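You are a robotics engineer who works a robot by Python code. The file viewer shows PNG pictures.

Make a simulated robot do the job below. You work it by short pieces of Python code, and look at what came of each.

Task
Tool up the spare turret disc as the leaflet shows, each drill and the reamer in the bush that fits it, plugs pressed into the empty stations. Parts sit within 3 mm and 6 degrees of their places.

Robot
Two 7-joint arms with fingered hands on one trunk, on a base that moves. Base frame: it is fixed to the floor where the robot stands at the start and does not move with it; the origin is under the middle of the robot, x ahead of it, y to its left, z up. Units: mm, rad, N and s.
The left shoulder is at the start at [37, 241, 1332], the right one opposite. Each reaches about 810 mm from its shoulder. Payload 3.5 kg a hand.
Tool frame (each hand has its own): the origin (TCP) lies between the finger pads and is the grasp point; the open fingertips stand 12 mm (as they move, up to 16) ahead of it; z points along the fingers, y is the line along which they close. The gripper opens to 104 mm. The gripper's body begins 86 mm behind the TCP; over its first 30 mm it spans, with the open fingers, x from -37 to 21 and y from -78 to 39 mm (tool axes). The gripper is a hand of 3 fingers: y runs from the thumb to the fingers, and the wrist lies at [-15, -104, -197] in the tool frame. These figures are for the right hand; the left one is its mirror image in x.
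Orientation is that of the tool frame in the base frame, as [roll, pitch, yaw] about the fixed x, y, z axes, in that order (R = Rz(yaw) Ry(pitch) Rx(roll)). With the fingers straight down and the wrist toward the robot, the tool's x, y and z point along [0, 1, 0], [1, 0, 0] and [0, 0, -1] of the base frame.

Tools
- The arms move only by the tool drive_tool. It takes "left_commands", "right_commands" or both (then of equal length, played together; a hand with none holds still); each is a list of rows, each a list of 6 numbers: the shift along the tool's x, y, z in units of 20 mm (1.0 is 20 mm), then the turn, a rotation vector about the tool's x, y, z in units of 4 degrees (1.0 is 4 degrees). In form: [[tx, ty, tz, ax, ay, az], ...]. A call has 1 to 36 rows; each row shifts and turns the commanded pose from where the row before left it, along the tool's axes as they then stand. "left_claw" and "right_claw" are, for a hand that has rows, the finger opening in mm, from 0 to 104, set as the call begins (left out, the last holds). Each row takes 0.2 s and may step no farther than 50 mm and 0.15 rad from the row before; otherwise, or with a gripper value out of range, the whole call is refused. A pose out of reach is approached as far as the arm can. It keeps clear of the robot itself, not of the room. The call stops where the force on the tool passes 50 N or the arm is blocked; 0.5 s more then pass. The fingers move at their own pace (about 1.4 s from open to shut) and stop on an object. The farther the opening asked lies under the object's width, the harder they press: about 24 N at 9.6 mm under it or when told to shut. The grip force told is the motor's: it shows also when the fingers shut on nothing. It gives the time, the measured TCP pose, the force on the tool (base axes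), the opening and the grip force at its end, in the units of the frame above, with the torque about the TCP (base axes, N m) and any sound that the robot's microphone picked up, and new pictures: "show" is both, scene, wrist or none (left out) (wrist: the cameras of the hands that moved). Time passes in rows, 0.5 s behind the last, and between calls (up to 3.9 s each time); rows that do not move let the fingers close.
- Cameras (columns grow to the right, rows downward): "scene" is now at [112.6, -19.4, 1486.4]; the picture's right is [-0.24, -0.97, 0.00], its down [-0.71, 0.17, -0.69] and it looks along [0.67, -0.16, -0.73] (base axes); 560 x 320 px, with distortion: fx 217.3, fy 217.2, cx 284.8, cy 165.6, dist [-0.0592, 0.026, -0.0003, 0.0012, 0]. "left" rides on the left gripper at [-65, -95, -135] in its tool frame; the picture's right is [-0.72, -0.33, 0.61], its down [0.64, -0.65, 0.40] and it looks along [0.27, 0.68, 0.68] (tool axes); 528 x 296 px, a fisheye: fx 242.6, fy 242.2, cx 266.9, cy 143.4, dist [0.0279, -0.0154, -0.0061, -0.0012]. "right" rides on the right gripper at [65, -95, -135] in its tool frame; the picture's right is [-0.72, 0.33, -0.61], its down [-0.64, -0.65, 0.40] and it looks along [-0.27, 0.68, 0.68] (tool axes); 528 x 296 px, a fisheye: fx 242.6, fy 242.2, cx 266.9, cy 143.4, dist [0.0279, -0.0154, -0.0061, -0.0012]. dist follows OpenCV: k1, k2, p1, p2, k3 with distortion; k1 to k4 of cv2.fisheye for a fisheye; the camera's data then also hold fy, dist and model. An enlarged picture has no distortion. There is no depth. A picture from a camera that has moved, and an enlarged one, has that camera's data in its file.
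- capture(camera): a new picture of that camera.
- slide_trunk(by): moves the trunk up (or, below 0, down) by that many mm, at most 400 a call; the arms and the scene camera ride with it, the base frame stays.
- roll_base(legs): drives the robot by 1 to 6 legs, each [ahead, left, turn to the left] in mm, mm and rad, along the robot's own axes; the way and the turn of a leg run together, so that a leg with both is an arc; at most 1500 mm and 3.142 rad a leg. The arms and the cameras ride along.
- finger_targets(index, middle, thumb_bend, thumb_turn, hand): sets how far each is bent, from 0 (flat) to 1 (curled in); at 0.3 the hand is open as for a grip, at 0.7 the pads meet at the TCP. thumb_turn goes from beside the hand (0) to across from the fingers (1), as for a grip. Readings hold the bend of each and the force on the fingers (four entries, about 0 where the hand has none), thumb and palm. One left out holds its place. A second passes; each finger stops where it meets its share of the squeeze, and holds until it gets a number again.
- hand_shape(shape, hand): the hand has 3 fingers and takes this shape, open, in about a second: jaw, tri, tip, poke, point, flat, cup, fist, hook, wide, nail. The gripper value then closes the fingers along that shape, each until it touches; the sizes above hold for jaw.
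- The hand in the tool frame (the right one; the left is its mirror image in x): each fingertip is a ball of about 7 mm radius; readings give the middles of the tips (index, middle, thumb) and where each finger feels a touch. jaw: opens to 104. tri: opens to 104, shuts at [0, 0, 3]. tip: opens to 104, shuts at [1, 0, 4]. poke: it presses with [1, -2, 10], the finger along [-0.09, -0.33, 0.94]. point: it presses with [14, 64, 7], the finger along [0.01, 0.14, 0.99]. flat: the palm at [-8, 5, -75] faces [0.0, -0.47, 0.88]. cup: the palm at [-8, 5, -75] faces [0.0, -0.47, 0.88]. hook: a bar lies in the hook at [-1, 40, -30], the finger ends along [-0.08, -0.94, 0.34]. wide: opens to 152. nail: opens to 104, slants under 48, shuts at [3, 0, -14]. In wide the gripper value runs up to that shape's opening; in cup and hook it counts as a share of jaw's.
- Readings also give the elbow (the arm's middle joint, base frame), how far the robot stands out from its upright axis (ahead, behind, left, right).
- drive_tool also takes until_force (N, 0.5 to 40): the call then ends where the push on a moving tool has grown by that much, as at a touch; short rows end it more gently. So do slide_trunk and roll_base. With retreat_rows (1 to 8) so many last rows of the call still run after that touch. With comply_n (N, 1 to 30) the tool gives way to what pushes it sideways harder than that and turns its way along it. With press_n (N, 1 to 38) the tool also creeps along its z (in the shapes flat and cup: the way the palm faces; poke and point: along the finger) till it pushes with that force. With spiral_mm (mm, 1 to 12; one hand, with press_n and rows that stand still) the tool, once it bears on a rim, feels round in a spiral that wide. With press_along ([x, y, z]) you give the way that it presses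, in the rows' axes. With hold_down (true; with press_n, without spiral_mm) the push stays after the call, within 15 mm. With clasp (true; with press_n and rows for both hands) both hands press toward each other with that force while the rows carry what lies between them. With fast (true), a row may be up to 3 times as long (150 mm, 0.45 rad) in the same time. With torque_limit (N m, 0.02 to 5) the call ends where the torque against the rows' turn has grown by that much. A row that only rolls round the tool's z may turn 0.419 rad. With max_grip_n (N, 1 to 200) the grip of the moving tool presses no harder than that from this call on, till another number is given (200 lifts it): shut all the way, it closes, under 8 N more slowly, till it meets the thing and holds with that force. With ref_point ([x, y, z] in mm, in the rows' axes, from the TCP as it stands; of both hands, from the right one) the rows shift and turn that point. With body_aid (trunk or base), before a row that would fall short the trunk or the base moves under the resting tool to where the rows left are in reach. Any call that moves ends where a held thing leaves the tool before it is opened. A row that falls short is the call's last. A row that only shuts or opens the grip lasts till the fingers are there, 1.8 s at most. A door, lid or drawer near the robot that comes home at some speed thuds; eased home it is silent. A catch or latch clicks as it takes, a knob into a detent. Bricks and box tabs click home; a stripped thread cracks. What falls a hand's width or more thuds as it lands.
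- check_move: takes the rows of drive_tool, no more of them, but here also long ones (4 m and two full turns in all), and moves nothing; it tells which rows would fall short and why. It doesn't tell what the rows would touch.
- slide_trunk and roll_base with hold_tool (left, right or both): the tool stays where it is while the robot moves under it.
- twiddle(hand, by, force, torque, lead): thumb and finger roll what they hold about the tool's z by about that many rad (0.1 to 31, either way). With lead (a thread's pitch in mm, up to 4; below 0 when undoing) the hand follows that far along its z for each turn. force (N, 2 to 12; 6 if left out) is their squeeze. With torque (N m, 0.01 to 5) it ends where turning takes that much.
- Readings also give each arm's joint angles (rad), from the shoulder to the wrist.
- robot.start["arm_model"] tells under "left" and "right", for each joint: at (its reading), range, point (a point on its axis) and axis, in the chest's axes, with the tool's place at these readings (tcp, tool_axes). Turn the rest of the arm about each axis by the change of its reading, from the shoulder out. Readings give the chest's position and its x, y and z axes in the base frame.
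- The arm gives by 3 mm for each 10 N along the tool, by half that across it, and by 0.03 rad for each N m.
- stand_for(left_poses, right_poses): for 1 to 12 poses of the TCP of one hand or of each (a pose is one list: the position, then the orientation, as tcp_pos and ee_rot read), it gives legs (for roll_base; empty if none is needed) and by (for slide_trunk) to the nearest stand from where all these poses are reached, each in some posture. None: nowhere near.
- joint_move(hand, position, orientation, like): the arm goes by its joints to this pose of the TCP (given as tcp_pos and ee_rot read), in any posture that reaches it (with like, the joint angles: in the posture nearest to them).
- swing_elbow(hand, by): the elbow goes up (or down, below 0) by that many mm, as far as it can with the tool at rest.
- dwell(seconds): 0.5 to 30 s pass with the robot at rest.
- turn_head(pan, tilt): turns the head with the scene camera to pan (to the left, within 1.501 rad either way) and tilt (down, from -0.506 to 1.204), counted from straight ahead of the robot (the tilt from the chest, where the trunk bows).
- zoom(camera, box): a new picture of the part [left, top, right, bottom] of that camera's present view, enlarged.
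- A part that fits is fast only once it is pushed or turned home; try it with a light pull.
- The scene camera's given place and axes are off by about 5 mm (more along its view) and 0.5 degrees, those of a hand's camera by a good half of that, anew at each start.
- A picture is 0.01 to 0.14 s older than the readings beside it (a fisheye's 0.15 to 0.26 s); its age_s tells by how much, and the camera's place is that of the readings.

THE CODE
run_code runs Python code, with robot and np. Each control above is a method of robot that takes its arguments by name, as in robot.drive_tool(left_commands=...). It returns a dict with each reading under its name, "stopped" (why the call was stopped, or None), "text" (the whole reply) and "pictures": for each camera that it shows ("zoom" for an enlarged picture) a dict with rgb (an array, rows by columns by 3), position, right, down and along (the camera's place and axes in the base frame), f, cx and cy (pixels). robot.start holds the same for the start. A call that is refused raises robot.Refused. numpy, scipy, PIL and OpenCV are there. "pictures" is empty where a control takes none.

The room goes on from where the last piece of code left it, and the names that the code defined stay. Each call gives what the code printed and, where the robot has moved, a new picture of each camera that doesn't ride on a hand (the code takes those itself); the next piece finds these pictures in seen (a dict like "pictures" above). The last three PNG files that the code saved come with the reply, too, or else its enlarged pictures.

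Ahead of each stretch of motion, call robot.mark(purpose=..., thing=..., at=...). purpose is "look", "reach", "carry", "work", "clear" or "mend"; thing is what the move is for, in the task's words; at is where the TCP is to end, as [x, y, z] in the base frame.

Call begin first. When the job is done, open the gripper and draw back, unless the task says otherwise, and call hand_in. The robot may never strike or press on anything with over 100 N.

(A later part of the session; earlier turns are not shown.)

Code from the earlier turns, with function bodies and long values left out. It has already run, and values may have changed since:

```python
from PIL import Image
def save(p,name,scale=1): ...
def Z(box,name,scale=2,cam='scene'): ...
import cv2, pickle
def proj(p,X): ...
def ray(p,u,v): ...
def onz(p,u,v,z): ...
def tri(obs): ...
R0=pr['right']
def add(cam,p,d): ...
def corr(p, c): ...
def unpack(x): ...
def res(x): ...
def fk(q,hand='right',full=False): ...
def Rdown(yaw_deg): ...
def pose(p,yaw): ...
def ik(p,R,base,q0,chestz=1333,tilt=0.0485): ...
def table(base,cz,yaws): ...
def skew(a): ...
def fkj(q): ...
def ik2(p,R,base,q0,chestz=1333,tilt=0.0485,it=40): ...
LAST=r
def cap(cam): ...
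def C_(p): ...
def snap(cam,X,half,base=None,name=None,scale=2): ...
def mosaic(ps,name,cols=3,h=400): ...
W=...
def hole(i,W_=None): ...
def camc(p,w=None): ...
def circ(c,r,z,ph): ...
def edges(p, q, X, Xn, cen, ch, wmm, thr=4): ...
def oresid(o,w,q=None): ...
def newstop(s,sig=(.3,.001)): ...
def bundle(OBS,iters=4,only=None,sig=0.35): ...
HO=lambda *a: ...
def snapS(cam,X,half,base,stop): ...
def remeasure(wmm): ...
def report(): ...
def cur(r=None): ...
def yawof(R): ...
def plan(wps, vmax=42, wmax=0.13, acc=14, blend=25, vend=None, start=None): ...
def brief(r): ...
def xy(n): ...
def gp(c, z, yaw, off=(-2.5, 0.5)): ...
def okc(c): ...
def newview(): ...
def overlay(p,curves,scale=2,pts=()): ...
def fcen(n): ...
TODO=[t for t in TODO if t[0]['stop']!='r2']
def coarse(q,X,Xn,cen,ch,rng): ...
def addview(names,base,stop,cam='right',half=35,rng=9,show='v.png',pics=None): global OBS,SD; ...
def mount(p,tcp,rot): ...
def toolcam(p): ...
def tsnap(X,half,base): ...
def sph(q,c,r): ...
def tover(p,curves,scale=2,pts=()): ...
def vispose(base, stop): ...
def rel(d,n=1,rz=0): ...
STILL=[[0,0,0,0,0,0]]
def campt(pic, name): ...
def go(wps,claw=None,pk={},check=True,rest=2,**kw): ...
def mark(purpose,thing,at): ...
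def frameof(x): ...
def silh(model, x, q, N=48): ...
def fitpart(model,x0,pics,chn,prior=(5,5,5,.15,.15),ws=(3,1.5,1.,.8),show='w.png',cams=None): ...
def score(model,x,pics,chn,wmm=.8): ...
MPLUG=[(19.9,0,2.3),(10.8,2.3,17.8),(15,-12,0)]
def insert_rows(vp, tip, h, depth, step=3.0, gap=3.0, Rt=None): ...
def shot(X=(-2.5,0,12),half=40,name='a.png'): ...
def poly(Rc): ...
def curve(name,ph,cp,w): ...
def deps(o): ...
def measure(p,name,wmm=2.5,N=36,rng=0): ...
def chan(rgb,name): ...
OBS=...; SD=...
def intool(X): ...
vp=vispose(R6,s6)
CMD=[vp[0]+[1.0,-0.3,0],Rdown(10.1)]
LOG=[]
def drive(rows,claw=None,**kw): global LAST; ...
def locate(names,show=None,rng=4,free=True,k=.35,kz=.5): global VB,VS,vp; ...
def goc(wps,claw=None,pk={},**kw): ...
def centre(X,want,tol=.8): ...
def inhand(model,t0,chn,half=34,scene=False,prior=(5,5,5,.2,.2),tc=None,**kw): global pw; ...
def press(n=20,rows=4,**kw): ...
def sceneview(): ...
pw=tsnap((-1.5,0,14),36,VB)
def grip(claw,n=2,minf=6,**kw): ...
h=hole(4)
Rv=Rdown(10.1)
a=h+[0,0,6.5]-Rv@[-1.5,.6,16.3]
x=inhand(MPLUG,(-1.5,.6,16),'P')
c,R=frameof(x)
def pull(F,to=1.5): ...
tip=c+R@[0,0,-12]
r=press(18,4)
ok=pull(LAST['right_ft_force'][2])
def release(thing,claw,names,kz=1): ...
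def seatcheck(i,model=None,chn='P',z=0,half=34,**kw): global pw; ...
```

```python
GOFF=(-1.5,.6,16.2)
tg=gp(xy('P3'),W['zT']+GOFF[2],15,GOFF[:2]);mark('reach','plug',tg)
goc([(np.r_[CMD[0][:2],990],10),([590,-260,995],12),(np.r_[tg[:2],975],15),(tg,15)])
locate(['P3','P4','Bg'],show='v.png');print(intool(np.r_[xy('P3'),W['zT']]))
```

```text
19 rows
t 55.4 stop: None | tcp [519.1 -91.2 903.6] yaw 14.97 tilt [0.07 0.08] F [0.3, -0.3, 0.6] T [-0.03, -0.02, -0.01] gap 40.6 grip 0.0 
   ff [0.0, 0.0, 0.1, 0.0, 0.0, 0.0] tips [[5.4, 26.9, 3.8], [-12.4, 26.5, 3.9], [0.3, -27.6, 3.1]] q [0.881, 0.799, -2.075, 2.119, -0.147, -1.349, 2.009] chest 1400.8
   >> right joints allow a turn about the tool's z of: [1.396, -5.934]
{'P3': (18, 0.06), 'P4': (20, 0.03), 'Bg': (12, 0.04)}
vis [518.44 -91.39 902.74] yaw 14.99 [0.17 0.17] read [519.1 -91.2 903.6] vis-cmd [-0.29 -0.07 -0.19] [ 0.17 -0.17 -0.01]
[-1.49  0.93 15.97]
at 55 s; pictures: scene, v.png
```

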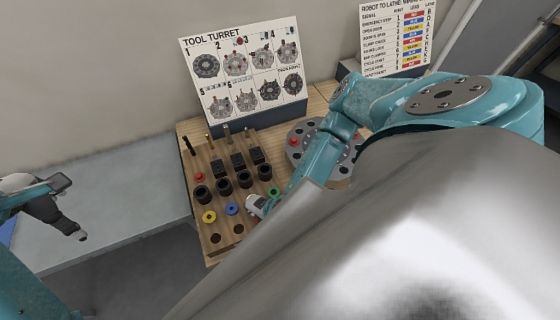

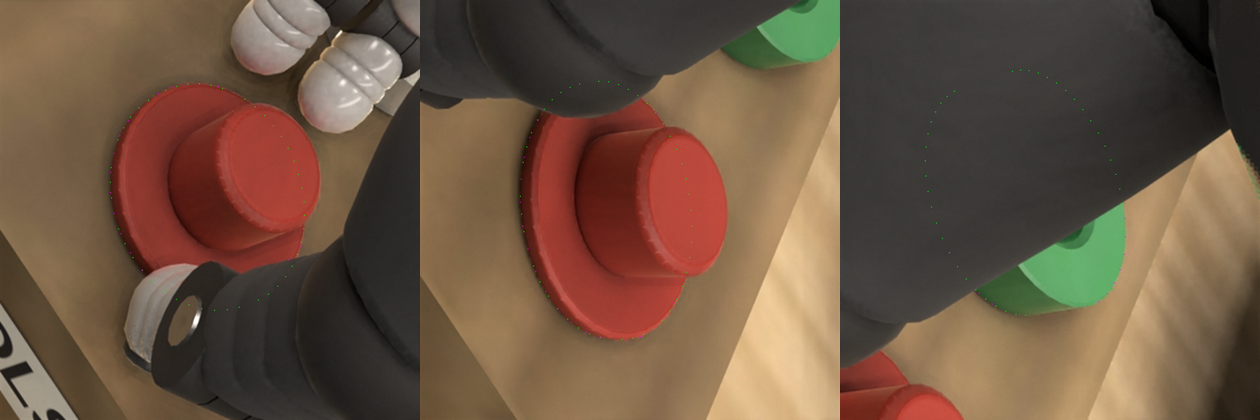

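```python
assert grip(8)
h=hole(2);Y=-20;tg=gp(h,h[2]+16+24,Y,(-1.6,0));mark('carry','plug',tg-[0,0,24])
goc([(np.r_[CMD[0][:2],975],15),([570,-260,990],0),(np.r_[tg[:2]+[0,15],988],Y),(tg,Y)])
locate(HO(1,2,12,11)+['ring'],show='v.png')
x=inhand(MPLUG,(-1.5,0,16),'P');c,R=frameof(x);tip=c+R@[0,0,-12];print(hole(2)-tip)
```

```text
t 56.7 stop: None | tcp [519.3 -91.5 903.7] yaw 14.85 tilt [0.09 0.02] F [0.4, 0.3, 0.2] T [-0.02, -0.02, -0.01] gap 15.8 grip 15.6 
   ff [9.4, 6.3, 0.1, 0.0, 15.0, 0.0] tips [[6.0, 13.0, 2.4], [-11.5, 14.2, 4.2], [0.9, -14.0, 2.3]] q [0.881, 0.801, -2.075, 2.121, -0.147, -1.349, 2.009] chest 1400.8
   >> right joints allow a turn about the tool's z of: [1.396, -5.934]
touch [[2.7, 10.0, 2.8], [-9.0, 9.7, 4.3], [-1.3, -9.8, 2.3]]
16 rows
t 60.2 stop: None | tcp [ 531.9 -473.2  962.3] yaw -19.70 tilt [-0.23 -0.04] F [-0.4, 0.0, -0.4] T [-0.02, 0.03, 0.0] gap 14.9 grip 12.0 
   ff [6.8, 5.6, 0.0, 0.0, 10.3, 0.1] tips [[6.0, 13.0, 2.4], [-11.4, 14.3, 3.4], [0.4, -15.2, 2.6]] q [1.145, 1.859, -2.316, 2.007, -0.344, -0.609, 2.288] chest 1403.6
   >> right joints allow a turn about the tool's z of: [1.745, -2.443]
{'h1': (28, 0.05), 'h2': (13, 0.13), 'h12': (27, 0.04), 'h11': (27, 0.04), 'ring': (93, 0.02)}
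vis [ 532.69 -473.09  962.8 ] yaw -19.68 [-0.15 -0.06] read [ 531.9 -473.2  962.3] vis-cmd [0.16 0.51 0.48] [-0.06  0.15  0.32]
fit [ 532.37 -475.28  946.82] tilt deg [0.99 0.84] sd [0.29 0.33 0.61] [1.11 0.78] n [46] med 0.04
in tool [-2.14  0.47 15.98]
[  0.19  -0.33 -12.68]
at 60 s; pictures: scene, v.png, w.png
```

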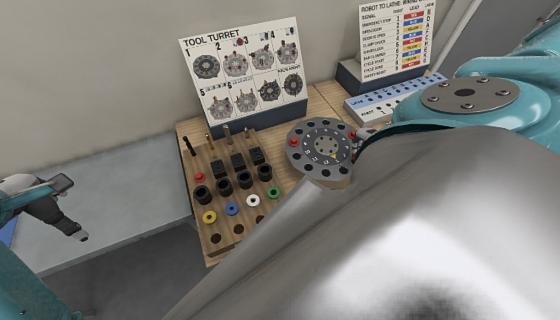

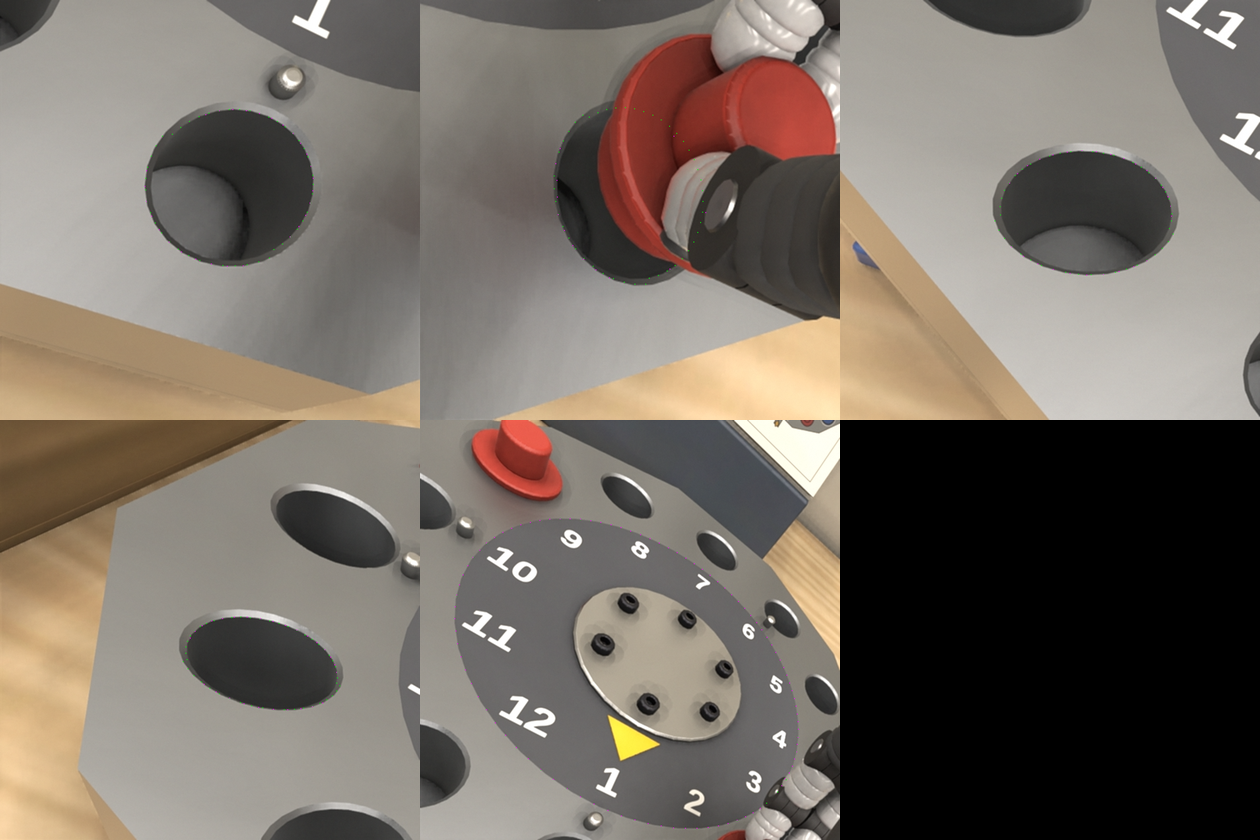

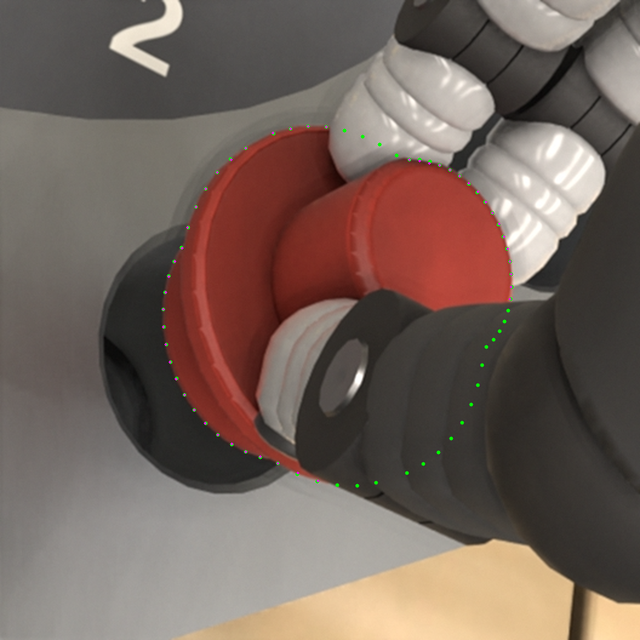

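```python
def seatplug(i,tip):
    zs=vp[0][2]-(tip[2]+12-W['zD']-.5);mark('work','plug',np.r_[vp[0][:2]+(hole(i)-tip)[:2],zs])
    r=drive(insert_rows(vp,tip,hole(i),12+6.),until_force=12);snapped='snap' in r['text'];print('to seat',cur()[0][2]-zs)
    if not snapped: return False
    F=r['right_ft_force'][2]
    if F>5: return pull(F)
    z0=cur()[0][2];r=drive(rel([0,0,-(max(F,0)+2.2)/2.4],1)+STILL*2);print('pull',r['right_ft_force'][2],'rose',cur()[0][2]-z0)
    return 'pop' not in r['text']
ok=seatplug(2,tip);print(ok)
if ok:
    release('plug',40,HO(1,12)+['ring']);seatcheck(2)
else: shot()
```

```text
t 62.7 stop: stopped in row 9 (right hand): the force on the tool changed by as much as was asked; the commanded pose now lies on the row's line, as far along as the tool got | tcp [ 531.2 -473.   936.9] yaw -20.33 tilt [-0.2  -0.11] F [-0.4, 1.0, 3.8] T [-0.05, -0.03, -0.01] gap 15.0 grip 18.3 
   ff [9.4, 8.0, 0.0, 0.1, 15.9, 0.0] tips [[6.8, 12.7, 4.0], [-10.7, 13.7, 3.4], [0.2, -14.9, 1.3]] q [0.991, 1.731, -2.272, 1.939, -0.45, -0.672, 2.505] chest 1402.5
   >> right joints allow a turn about the tool's z of: [1.745, -0.524]
   >> heard: snap
   >> stopped in row 9 (right hand): the force on the tool changed by as much as was asked; the commanded pose now lies on the row's line, as far along as the tool got
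to seat -1.7168417139745316
t 63.8 stop: None | tcp [ 531.8 -473.4  938.4] yaw -20.21 tilt [-0.18 -0.06] F [0.4, -0.5, -1.2] T [0.01, 0.01, -0.01] gap 13.8 grip 10.5 
   ff [4.9, 4.8, 0.0, 0.1, 9.4, 0.1] tips [[7.1, 13.6, 3.2], [-10.7, 13.7, 3.4], [-0.6, -14.5, 3.4]] q [0.99, 1.735, -2.269, 1.944, -0.449, -0.67, 2.499] chest 1401.6
   >> right joints allow a turn about the tool's z of: [1.745, -0.524]
pull -1.2 rose 1.5
True
t 65.3 stop: None | tcp [ 531.9 -473.4  938.7] yaw -20.21 tilt [-0.29 -0.02] F [0.1, -0.7, 0.5] T [-0.01, 0.0, -0.01] gap 40.0 grip 0.0 
   ff [0.0, 0.1, 0.0, 0.0, 0.1, 0.0] tips [[6.2, 26.7, 4.7], [-11.0, 27.1, 3.9], [0.2, -28.2, 2.9]] q [0.99, 1.737, -2.267, 1.944, -0.447, -0.668, 2.498] chest 1401.6
   >> right joints allow a turn about the tool's z of: [1.745, -0.524]
{'h1': (29, 0.06), 'h12': (28, 0.04), 'ring': (88, 0.03)}
vis [ 531.96 -472.56  939.65] yaw -20.19 [-0.11 -0.11] read [ 531.9 -473.4  938.7] vis-cmd [-0.88  1.17  2.27] [-0.1   0.09 -0.24]
fit [ 531.54 -474.63  923.37] tilt deg [0.   0.04] sd [0.29 0.35 0.47] [0.71 0.63] n [44] med 0.04
seat [-0.25  0.2   0.92]
at 65 s; pictures: scene, w.png
```

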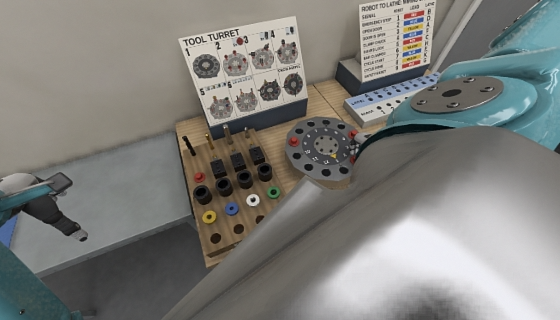

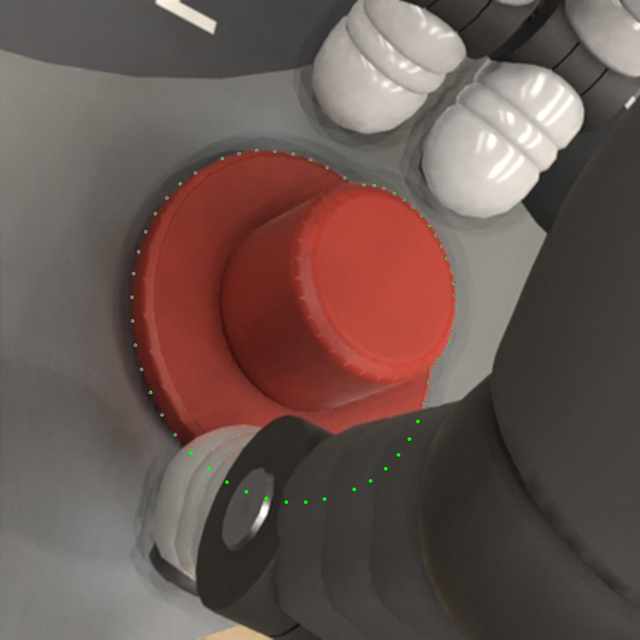

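```python
Y=0;tg=gp(xy('P4'),W['zT']+GOFF[2],Y,GOFF[:2]);mark('reach','plug',tg)
goc([(np.r_[CMD[0][:2],985],-20),([555,-290,980],-8),(np.r_[tg[:2],960],Y),(tg,Y)],pk=dict(blend=30))
locate(['P4']+HO(12,11),show='v.png');print(intool(np.r_[xy('P4'),W['zT']]))
```

```text
15 rows
t 68.4 stop: None | tcp [ 510.4 -163.   902.5] yaw -0.27 tilt [ 0.02 -0.06] F [0.6, -0.4, -1.2] T [0.02, 0.03, 0.0] gap 40.3 grip 0.0 
   ff [0.0, 0.1, 0.0, 0.0, 0.1, 0.1] tips [[6.2, 26.7, 4.7], [-11.0, 27.1, 3.9], [0.2, -28.2, 2.9]] q [0.764, 0.955, -2.025, 2.168, -0.194, -1.429, 2.175] chest 1403.6
   >> right joints allow a turn about the tool's z of: [1.396, -5.76]
{'P4': (19, 0.25), 'h12': (18, 0.35), 'h11': (17, 0.58)}
vis [ 511.58 -162.81  903.3 ] yaw -0.23 [ 0.15 -0.13] read [ 510.4 -163.   902.5] vis-cmd [ 0.37 -0.51  0.21] [-0.13 -0.15 -0.23]
[-1.02  0.23 16.29]
at 68 s; pictures: scene, v.png
```

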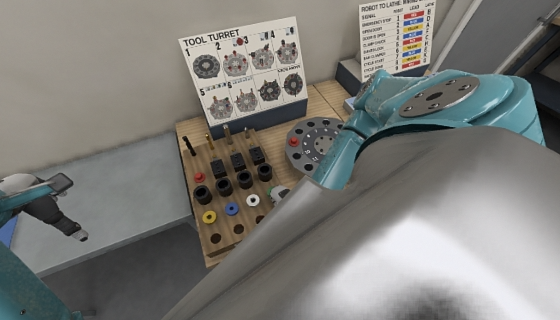

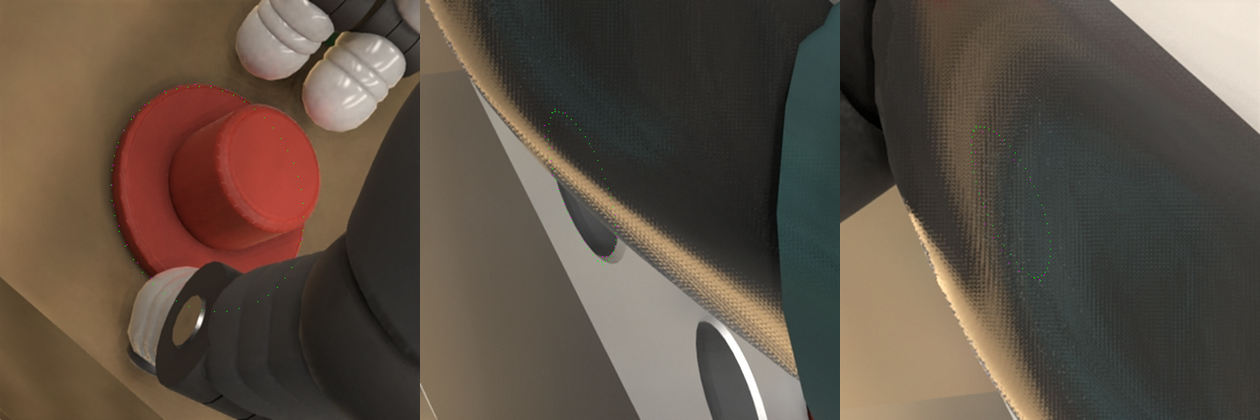

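```python
def drop(stop,names):
    global OBS,TODO,SD,vp
    OBS=[o for o in OBS if not(o['p']['stop']==stop and o['name'] in names)];TODO=[t for t in TODO if not(t[0]['stop']==stop and t[1][0] in names)]
    SD=bundle(OBS,2);vp=vispose(VB,VS)
drop(VS,HO(12,11))
x=inhand(MPLUG[:2],GOFF,'P',show=None,prior=(3,3,3,.01,.01))
centre(x[:3],np.array(GOFF)-[0,0,.3],tol=1.0)
assert grip(8)
h=hole(12);Y=-10;tg=gp(h,h[2]+16+24,Y,(-1.8,0.3));mark('carry','plug',tg-[0,0,24])
goc([(np.r_[CMD[0][:2],955],0),([540,-250,978],-5),(np.r_[tg[:2]+[0,10],980],Y),(tg,Y)],pk=dict(blend=28))
locate(HO(12,11,10)+['ring'],show='v.png')
x=inhand(MPLUG,(-1.5,0,16),'P');c,R=frameof(x);tip=c+R@[0,0,-12];print(hole(12)-tip)
```

```text
fit [ 512.18 -164.    886.48] tilt deg [ 0.12 -0.03] sd [0.35 0.21 0.45] [0.46 0.43] n [46] med 0.03
in tool [-0.98  0.65 16.23]
off [0.52 0.05 0.33]
t 69.9 stop: None | tcp [ 510.3 -162.9  902.6] yaw -0.27 tilt [-0.09 -0.06] F [-0.9, 0.7, 0.4] T [0.01, 0.0, -0.01] gap 17.1 grip 23.7 
   ff [13.9, 5.9, 0.1, 0.0, 18.3, 0.1] tips [[4.7, 15.2, 3.1], [-11.0, 14.1, 3.1], [0.0, -13.3, 1.8]] q [0.764, 0.956, -2.025, 2.169, -0.194, -1.428, 2.175] chest 1403.6
   >> right joints allow a turn about the tool's z of: [1.396, -5.76]
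touch [[3.7, 11.6, 3.3], [-8.9, 10.8, 3.1], [-0.8, -8.9, 2.0]]
11 rows
t 72.3 stop: None | tcp [ 543.5 -355.1  963. ] yaw -9.84 tilt [-0.2   0.04] F [0.0, 0.5, -0.7] T [0.02, -0.01, -0.03] gap 16.2 grip 19.9 
   ff [12.8, 5.7, 0.0, 0.0, 16.3, 0.0] tips [[5.9, 13.5, 4.0], [-10.9, 14.7, 3.1], [0.0, -13.3, 1.8]] q [0.843, 1.642, -2.025, 2.229, -0.274, -0.902, 2.187] chest 1401.5
   >> right joints allow a turn about the tool's z of: [1.396, -0.698]
{'h12': (16, 0.14), 'h11': (28, 0.08), 'h10': (28, 0.12), 'ring': (57, 0.08)}
vis [ 543.49 -354.58  963.3 ] yaw -9.85 [-0.22  0.16] read [ 543.5 -355.1  963. ] vis-cmd [-1.11 -0.86  0.85] [0.16 0.22 0.15]
fit [ 544.63 -356.88  948.08] tilt deg [0.5  2.26] sd [0.32 0.26 0.56] [0.99 0.88] n [48] med 0.04
in tool [-2.11  1.58 15.21]
[  0.58   1.28 -13.69]
at 72 s; pictures: scene, v.png, w.png
```

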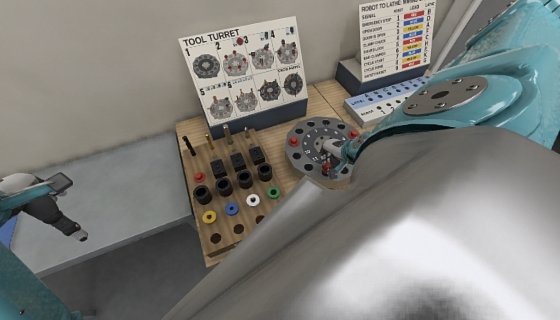

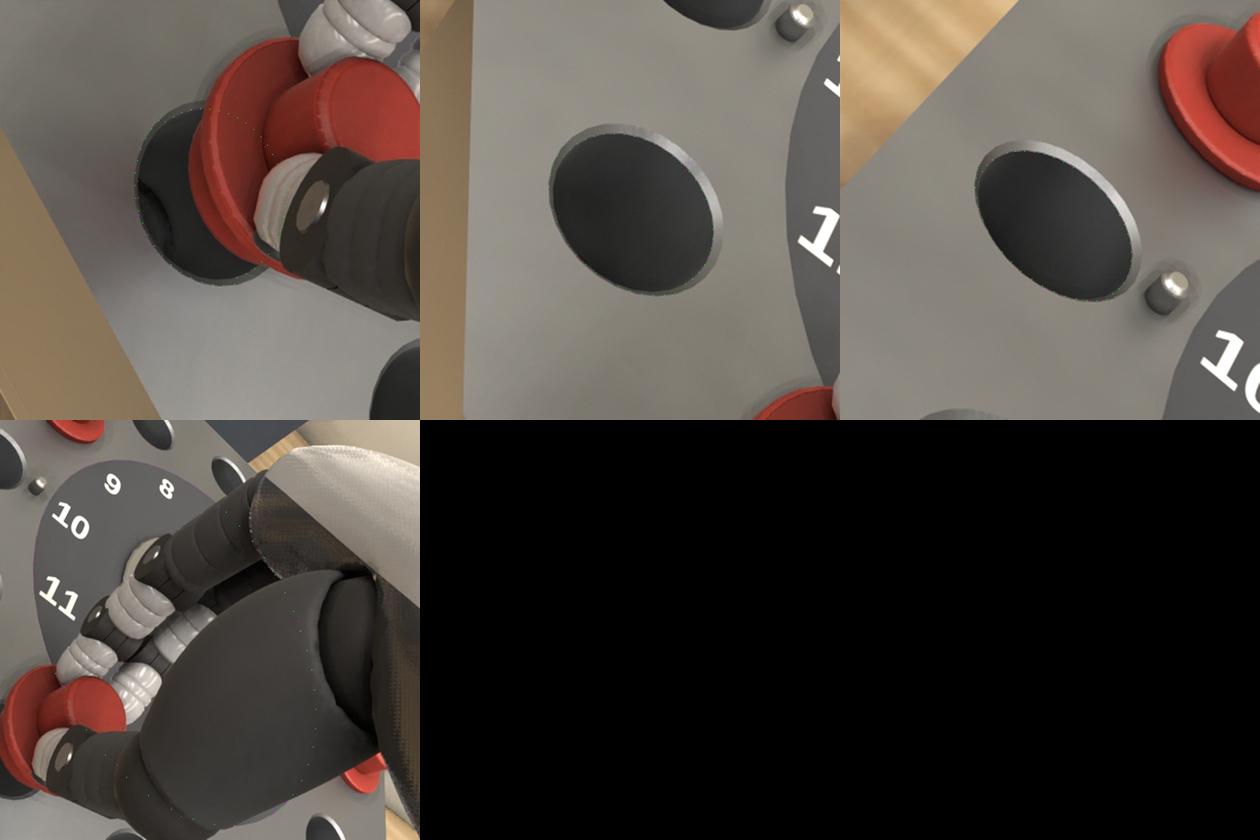

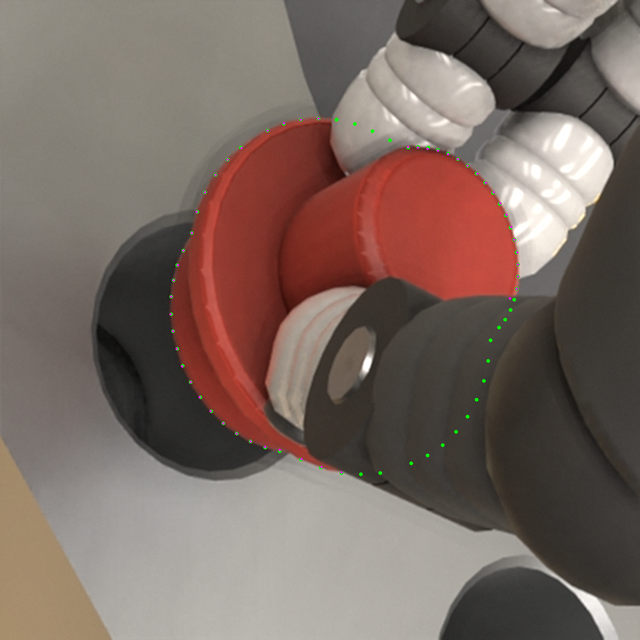

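```python
HANDPOLY=(np.array([(600,225),(650,190),(680,170),(790,200),(945,272),(1000,240),(1100,235),(1100,620),(860,620),(848,550),(735,412),(600,498),(545,470),(550,410),(580,340),(560,270)])/2).astype(np.float32)
_measure1=measure
def measure(p,name,wmm=2.5,N=36,rng=0):
    o=_measure1(p,name,wmm,N,rng)
    if o and p['cam']=='R':
        X=np.array([p['position']+ray(p,u,v) for u,v in o['ob']]);b=dict(R0);b.update({k:p[k] for k in('position','right','down','along')})
        k=np.array([cv2.pointPolygonTest(HANDPOLY,(float(u),float(v)),False)<0 for u,v in proj(b,X)])
        for f in('ph','ob','n','sc','d'): o[f]=o[f][k]
        if k.sum()<6: return None
    return o
ok=seatplug(12,tip);print(ok)
if ok:
    release('plug',40,HO(11,10)+['ring']);seatcheck(12)
else: shot()
```

```text
t 74.2 stop: stopped in row 7 (right hand): the force on the tool changed by as much as was asked; the commanded pose now lies on the row's line, as far along as the tool got | tcp [ 546.7 -352.6  950. ] yaw -9.96 tilt [0.04 0.05] F [-1.7, -0.4, 1.5] T [-0.01, -0.02, 0.01] gap 16.4 grip 20.9 
   ff [12.3, 5.9, 0.0, 0.0, 16.9, 0.1] tips [[5.3, 13.9, 2.9], [-10.9, 14.1, 3.1], [0.0, -13.3, 1.8]] q [0.826, 1.588, -2.033, 2.182, -0.3, -0.916, 2.234] chest 1401.5
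   >> right joints allow a turn about the tool's z of: [1.396, -0.698]
   >> stopped in row 7 (right hand): the force on the tool changed by as much as was asked; the commanded pose now lies on the row's line, as far along as the tool got
to seat 11.881584930749796
False
at 74 s; pictures: scene, a.png
```

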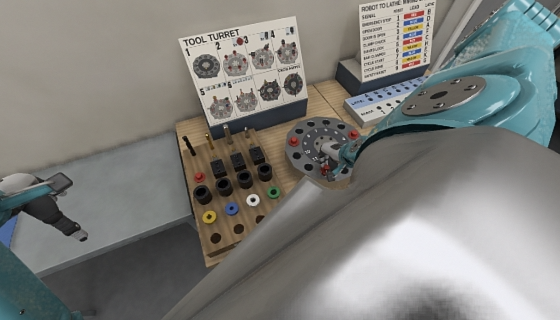

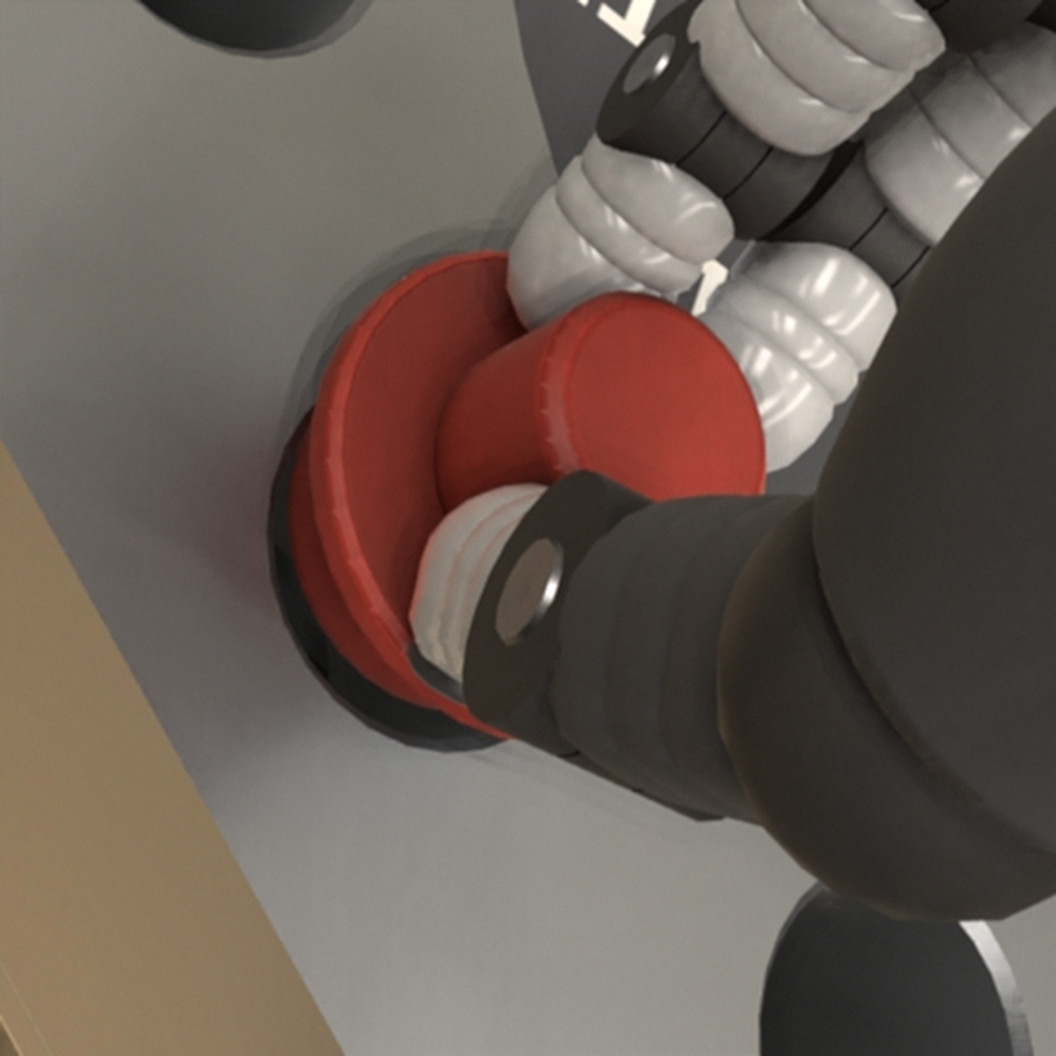

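```python
locate(HO(11,10)+['ring'],free=False)
x=inhand(MPLUG,(-2,1.5,15.3),'P');c,R=frameof(x);tip=c+R@[0,0,-12];print(hole(12)-tip)
for l in LOG: print(l[0],l[1],np.degrees(l[2]))
```

```text
{'h11': (28, 0.12), 'h10': (28, 0.12), 'ring': (42, 0.06)}
vis [ 545.56 -352.62  949.79] yaw -9.99 [0.11 0.18] read [ 546.7 -352.6  950. ] vis-cmd [0.7  0.17 6.59] [ 0.16 -0.15 -0.02]
fit [ 545.93 -354.83  935.19] tilt deg [-0.27  0.83] sd [0.32 0.27 0.57] [1.07 0.81] n [44] med 0.03
in tool [-2.16  0.72 14.58]
[-1.13 -0.51 -0.72]
[ 628.25 -543.46  962.8 ] [ 1.05 -0.49 -0.23] [-0.14  0.13 -0.08]
[ 626.43 -539.96  940.13] [ 0.8  -0.21  3.03] [-0.03 -0.14 -0.07]
[ 625.02 -538.51  943.94] [-0.62  1.24  5.09] [0.04 0.11 0.12]
[ 625.57 -539.09  943.35] [-0.06  0.66 -0.58] [-0.01  0.1   0.15]
[ 630.48 -548.12  944.5 ] [0.06 0.14 0.5 ] [ 0.06 -0.06  0.16]
[ 628.38 -545.67  955.61] [ 0.37 -1.23  1.34] [-0.11  0.    0.03]
[ 627.86 -543.23  939.55] [-0.54  0.09  2.58] [-0.07 -0.09  0.02]
[518.44 -91.39 902.74] [-0.29 -0.07 -0.19] [ 0.17 -0.17 -0.01]
[ 532.69 -473.09  962.8 ] [0.16 0.51 0.48] [-0.06  0.15  0.32]
[ 531.96 -472.56  939.65] [-0.88  1.17  2.27] [-0.1   0.09 -0.24]
[ 511.58 -162.81  903.3 ] [ 0.37 -0.51  0.21] [-0.13 -0.15 -0.23]
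[ 543.49 -354.58  963.3 ] [-1.11 -0.86  0.85] [0.16 0.22 0.15]
[ 545.56 -352.62  949.79] [0.7  0.17 6.59] [ 0.16 -0.15 -0.02]
at 74 s; pictures: w.png
```

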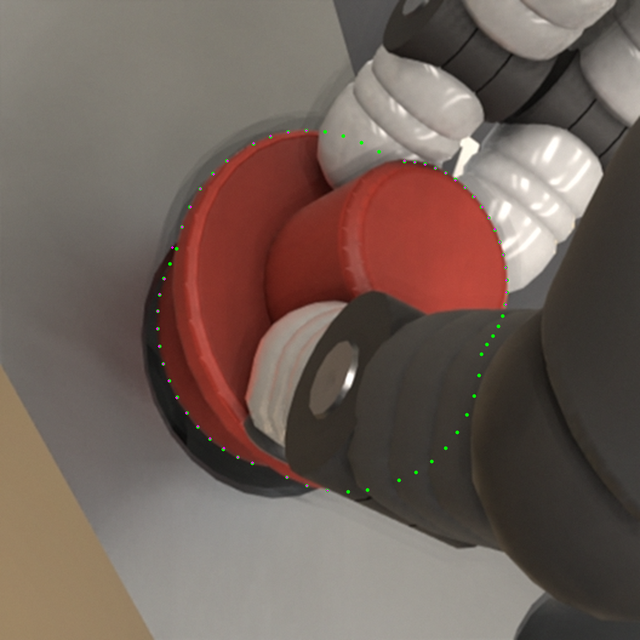

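```python
CMD[0][2]=vp[0][2]-.5
def finishplug(r,zs):
    snapped='snap' in r['text'];print('to seat',cur()[0][2]-zs)
    if not snapped: return False
    F=r['right_ft_force'][2]
    if F>5: return pull(F)
    z0=cur()[0][2];r=drive(rel([0,0,-(max(F,0)+2.2)/2.4],1)+STILL*2);print('pull',r['right_ft_force'][2],'rose',cur()[0][2]-z0)
    return 'pop' not in r['text']
d=vp[1].T@np.array([-1.7,-.45,0.6])
r=drive(rel(d,1)+STILL+rel([0,0,19],6),until_force=12)
ok=finishplug(r,vp[0][2]-12.5);print(ok)
if ok:
    release('plug',40,HO(11,10)+['ring']);seatcheck(12)
else: shot()
```

```text
t 76.4 stop: stopped in row 8 (right hand): the force on the tool changed by as much as was asked; the commanded pose now lies on the row's line, as far along as the tool got | tcp [ 543.8 -354.   937.1] yaw -10.02 tilt [ 0.37 -0.07] F [-1.1, -0.3, 1.9] T [-0.02, -0.03, 0.02] gap 16.4 grip 20.5 
   ff [12.4, 6.3, 0.0, 0.0, 16.5, 0.1] tips [[5.3, 13.9, 2.9], [-10.9, 14.1, 3.1], [0.0, -13.3, 1.8]] q [0.799, 1.55, -2.042, 2.149, -0.339, -0.935, 2.283] chest 1401.5
   >> right joints allow a turn about the tool's z of: [1.396, -0.698]
   >> heard: snap
   >> stopped in row 8 (right hand): the force on the tool changed by as much as was asked; the commanded pose now lies on the row's line, as far along as the tool got
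to seat -0.18540092942134834
t 77.1 stop: None | tcp [ 543.8 -354.1  937.4] yaw -10.02 tilt [0.06 0.16] F [0.6, 0.1, -2.4] T [0.0, -0.07, 0.03] gap 16.3 grip 20.7 
   ff [12.5, 6.2, 0.1, 0.0, 15.5, 0.1] tips [[5.3, 13.9, 2.9], [-10.9, 14.1, 3.1], [0.0, -13.3, 1.8]] q [0.801, 1.555, -2.039, 2.15, -0.33, -0.923, 2.278] chest 1401.5
   >> right joints allow a turn about the tool's z of: [1.396, -0.698]
pull -2.4 rose 0.2999999999999545
True
t 78.7 stop: None | tcp [ 543.5 -353.9  939.3] yaw -10.01 tilt [-0.    0.18] F [-0.8, -0.1, 0.3] T [-0.01, 0.0, -0.02] gap 38.8 grip 0.0 
   ff [0.0, 0.0, 0.0, 0.0, 0.1, 0.0] tips [[5.5, 26.7, 3.2], [-10.7, 27.3, 4.3], [0.1, -28.1, 2.9]] q [0.803, 1.557, -2.039, 2.152, -0.326, -0.923, 2.274] chest 1401.5
   >> right joints allow a turn about the tool's z of: [1.396, -0.698]
{'h11': (29, 0.07), 'h10': (28, 0.12), 'ring': (42, 0.04)}
vis [ 543.43 -352.67  939.52] yaw -10.06 [0.02 0.2 ] read [ 543.5 -353.9  939.3] vis-cmd [0.28 0.55 3.75] [ 0.18 -0.06 -0.08]
fit [ 544.25 -355.07  923.71] tilt deg [-0.02  0.09] sd [0.34 0.29 0.47] [0.59 0.63] n [47] med 0.03
seat [-0.48  0.32  1.26]
at 79 s; pictures: scene, w.png
```

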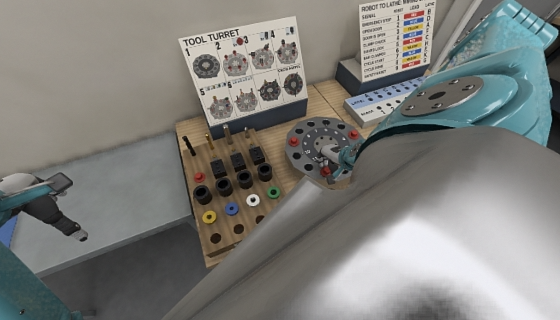

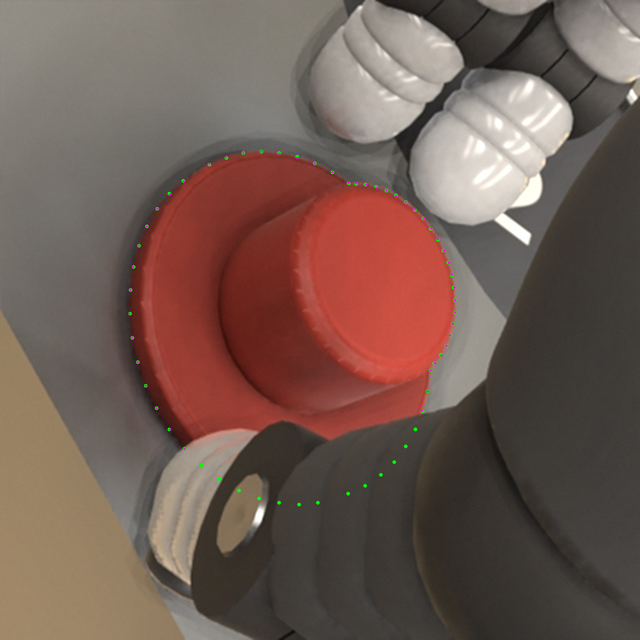

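```python
Lx=cap('left');Sx=cap('scene');print(proj(Lx,vp[0]),proj(Sx,vp[0]))
def grid(p,x=0):
    q=camc(p) if p['cam']!='R' else None
    im=cv2.resize(p['rgb'],None,fx=2,fy=2,interpolation=cv2.INTER_CUBIC).copy()
    for y in range(-100,101,10):
        for z in range(-120,21,10):
            X=np.array([x,y,z],float);u=(proj(q,vp[0]+vp[1]@X) if q else proj(toolcam(p),X))[0]
            big=(y%50==0 and z%50==0);cv2.circle(im,(int(u[0]*2),int(u[1]*2)),3 if big else 1,(255,255,0) if big else (0,255,0),-1)
            if big: cv2.putText(im,'%d,%d'%(y,z),(int(u[0]*2)+4,int(u[1]*2)),0,.45,(255,0,0),1)
    return im
p=snapS('scene',vp[0]+[0,0,50],95,Sx,'s1');Image.fromarray(grid(p)).save('a.png')
p=robot.zoom(camera='left',box=[490,20,528,70])['pictures']['zoom'];p['cam']='L';p['stop']='l1';print(proj(camc(p),vp[0]),p['f']);Image.fromarray(grid(p)).save('b.png')
p=tsnap([0,-10,-35],70,VB);Image.fromarray(grid(p)).save('c.png')
```

```text
[[586.96 111.35]] [[329.53 169.95]]
[[8244.16 -184.44]] 311.4
at 79 s; pictures: a.png, b.png, c.png
```

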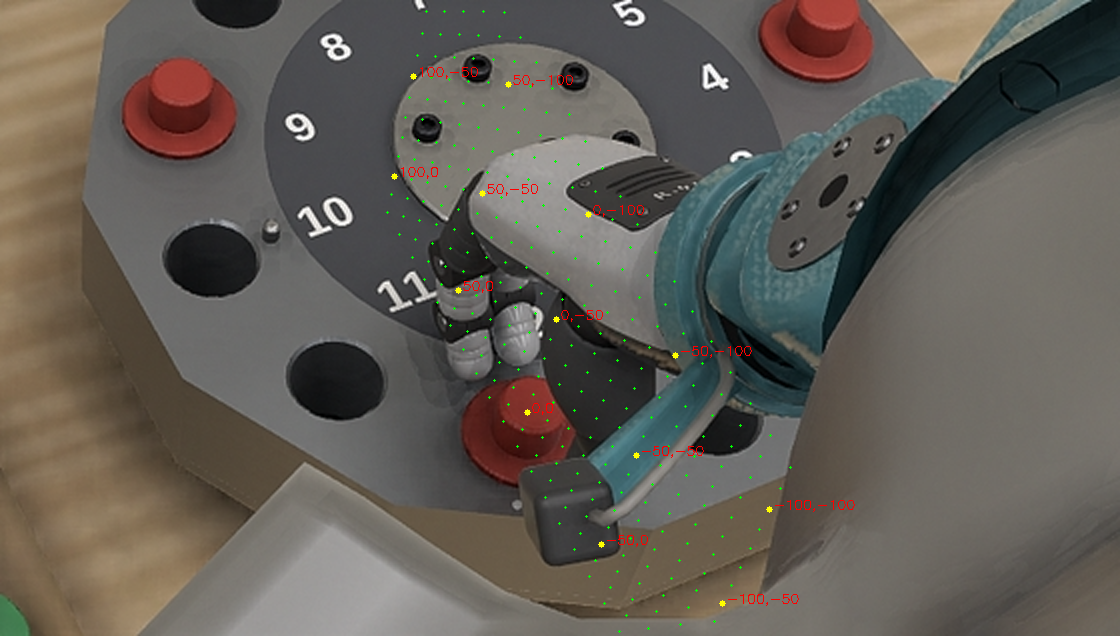

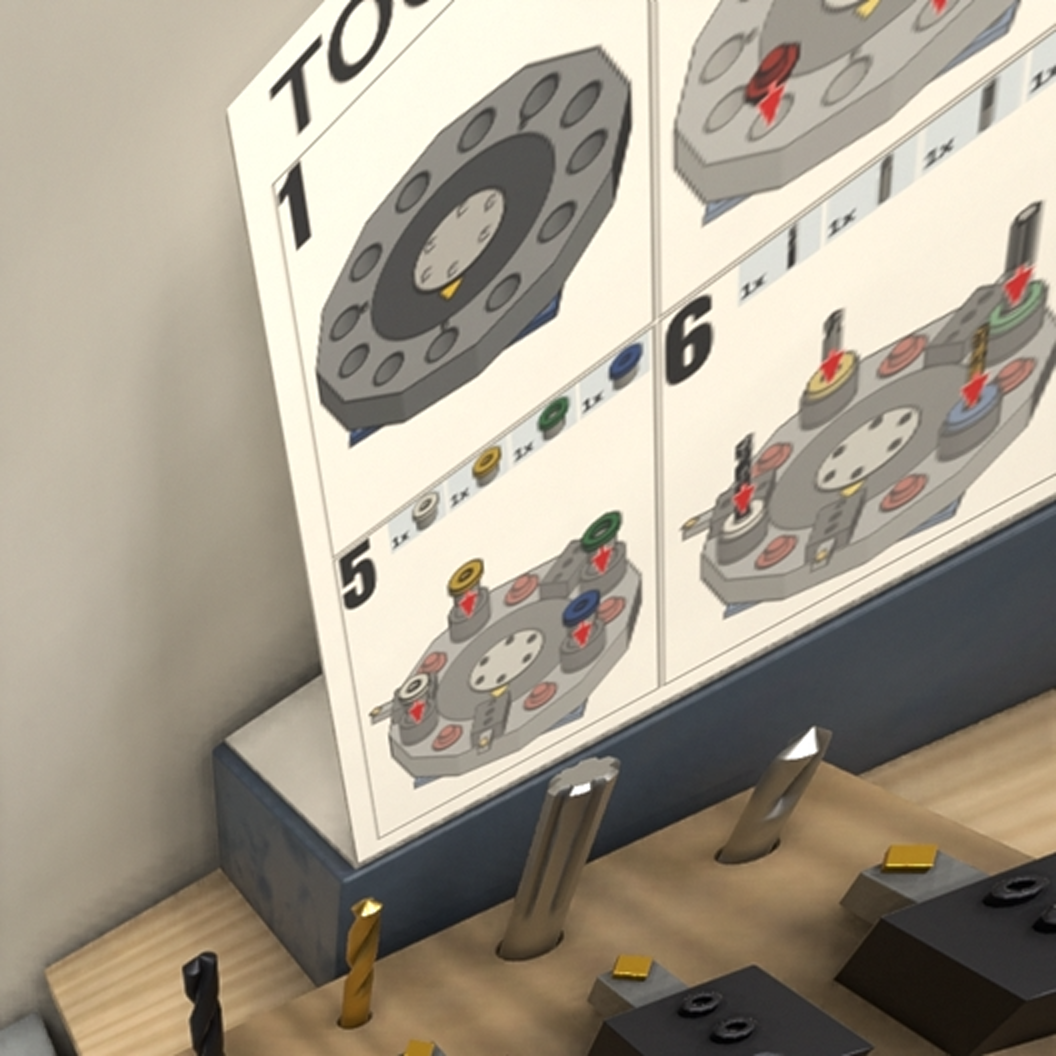

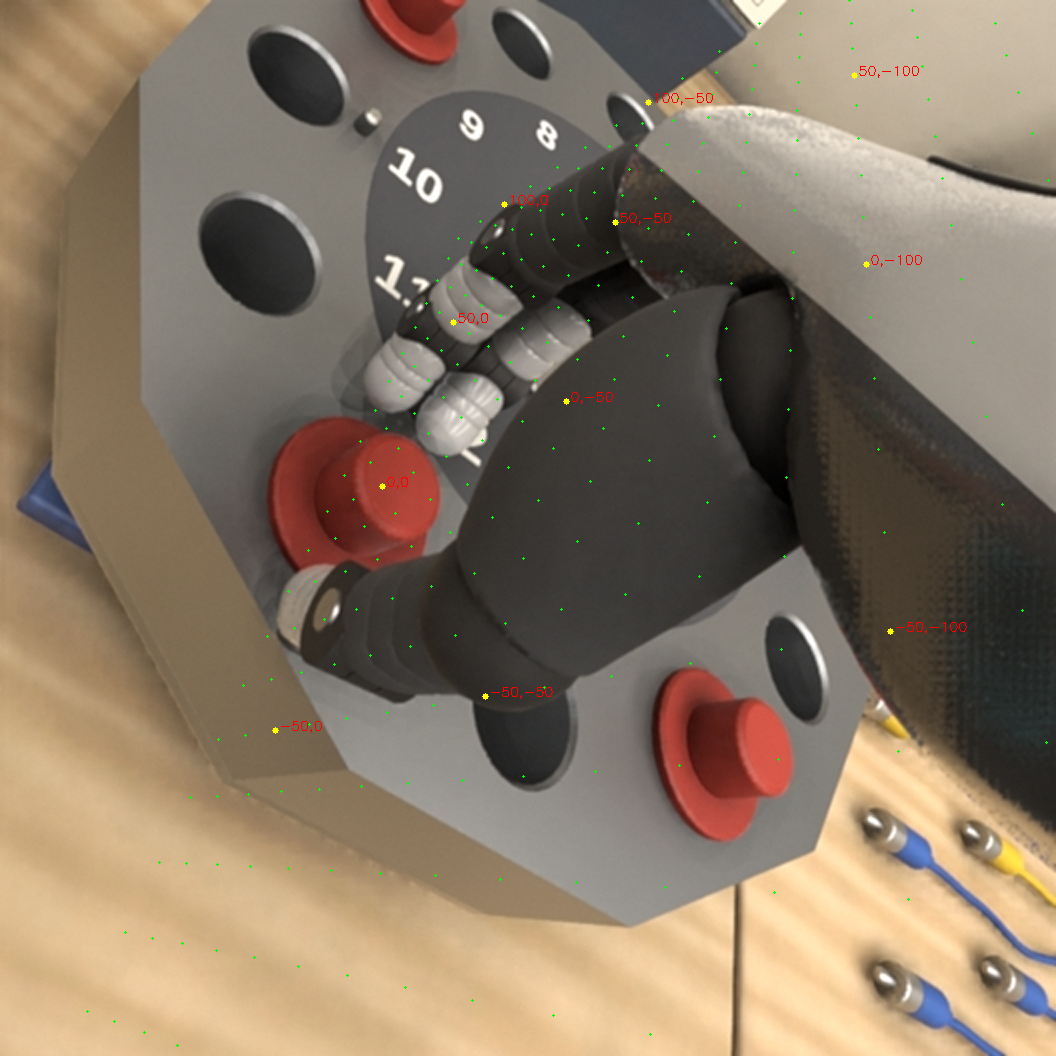

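```python
Y=20;tg=gp(xy('P5'),W['zT']+GOFF[2],Y,GOFF[:2]);mark('reach','plug',tg)
goc([(np.r_[CMD[0][:2],1000],-10),(np.r_[tg[:2],1000],Y),(tg,Y)],claw=37,pk=dict(blend=42))
locate(['P5','S1'],show='v.png');x=inhand(MPLUG[:2],GOFF,'P',show=None,prior=(3,3,3,.01,.01));save(VB,'a.png',2)
```

```text
19 rows
t 82.6 stop: None | tcp [763.   26.7 902.2] yaw 19.95 tilt [0.01 0.07] F [-0.1, 0.8, 0.6] T [0.0, 0.0, -0.01] gap 36.7 grip 0.0 
   ff [0.0, 0.0, 0.0, 0.0, 0.1, 0.0] tips [[6.0, 24.4, 4.1], [-10.8, 24.1, 3.8], [0.2, -26.1, 3.0]] q [1.047, 0.421, -1.74, 1.164, 0.464, -0.73, 1.365] chest 1404.0
   >> right joints allow a turn about the tool's z of: [1.222, -0.524]
{'P5': (17, 0.03), 'S1': (18, 0.11)}
vis [763.13  27.54 901.67] yaw 19.85 [0.11 0.1 ] read [763.   26.7 902.2] vis-cmd [ 0.5   0.18 -1.4 ] [ 0.1  -0.11 -0.15]
fit [763.52  26.43 886.66] tilt deg [-0.02 -0.06] sd [0.43 0.11 0.5 ] [0.42 0.45] n [45] med 0.03
in tool [-1.19 -0.05 15.  ]
at 83 s; pictures: scene, v.png, a.png
```

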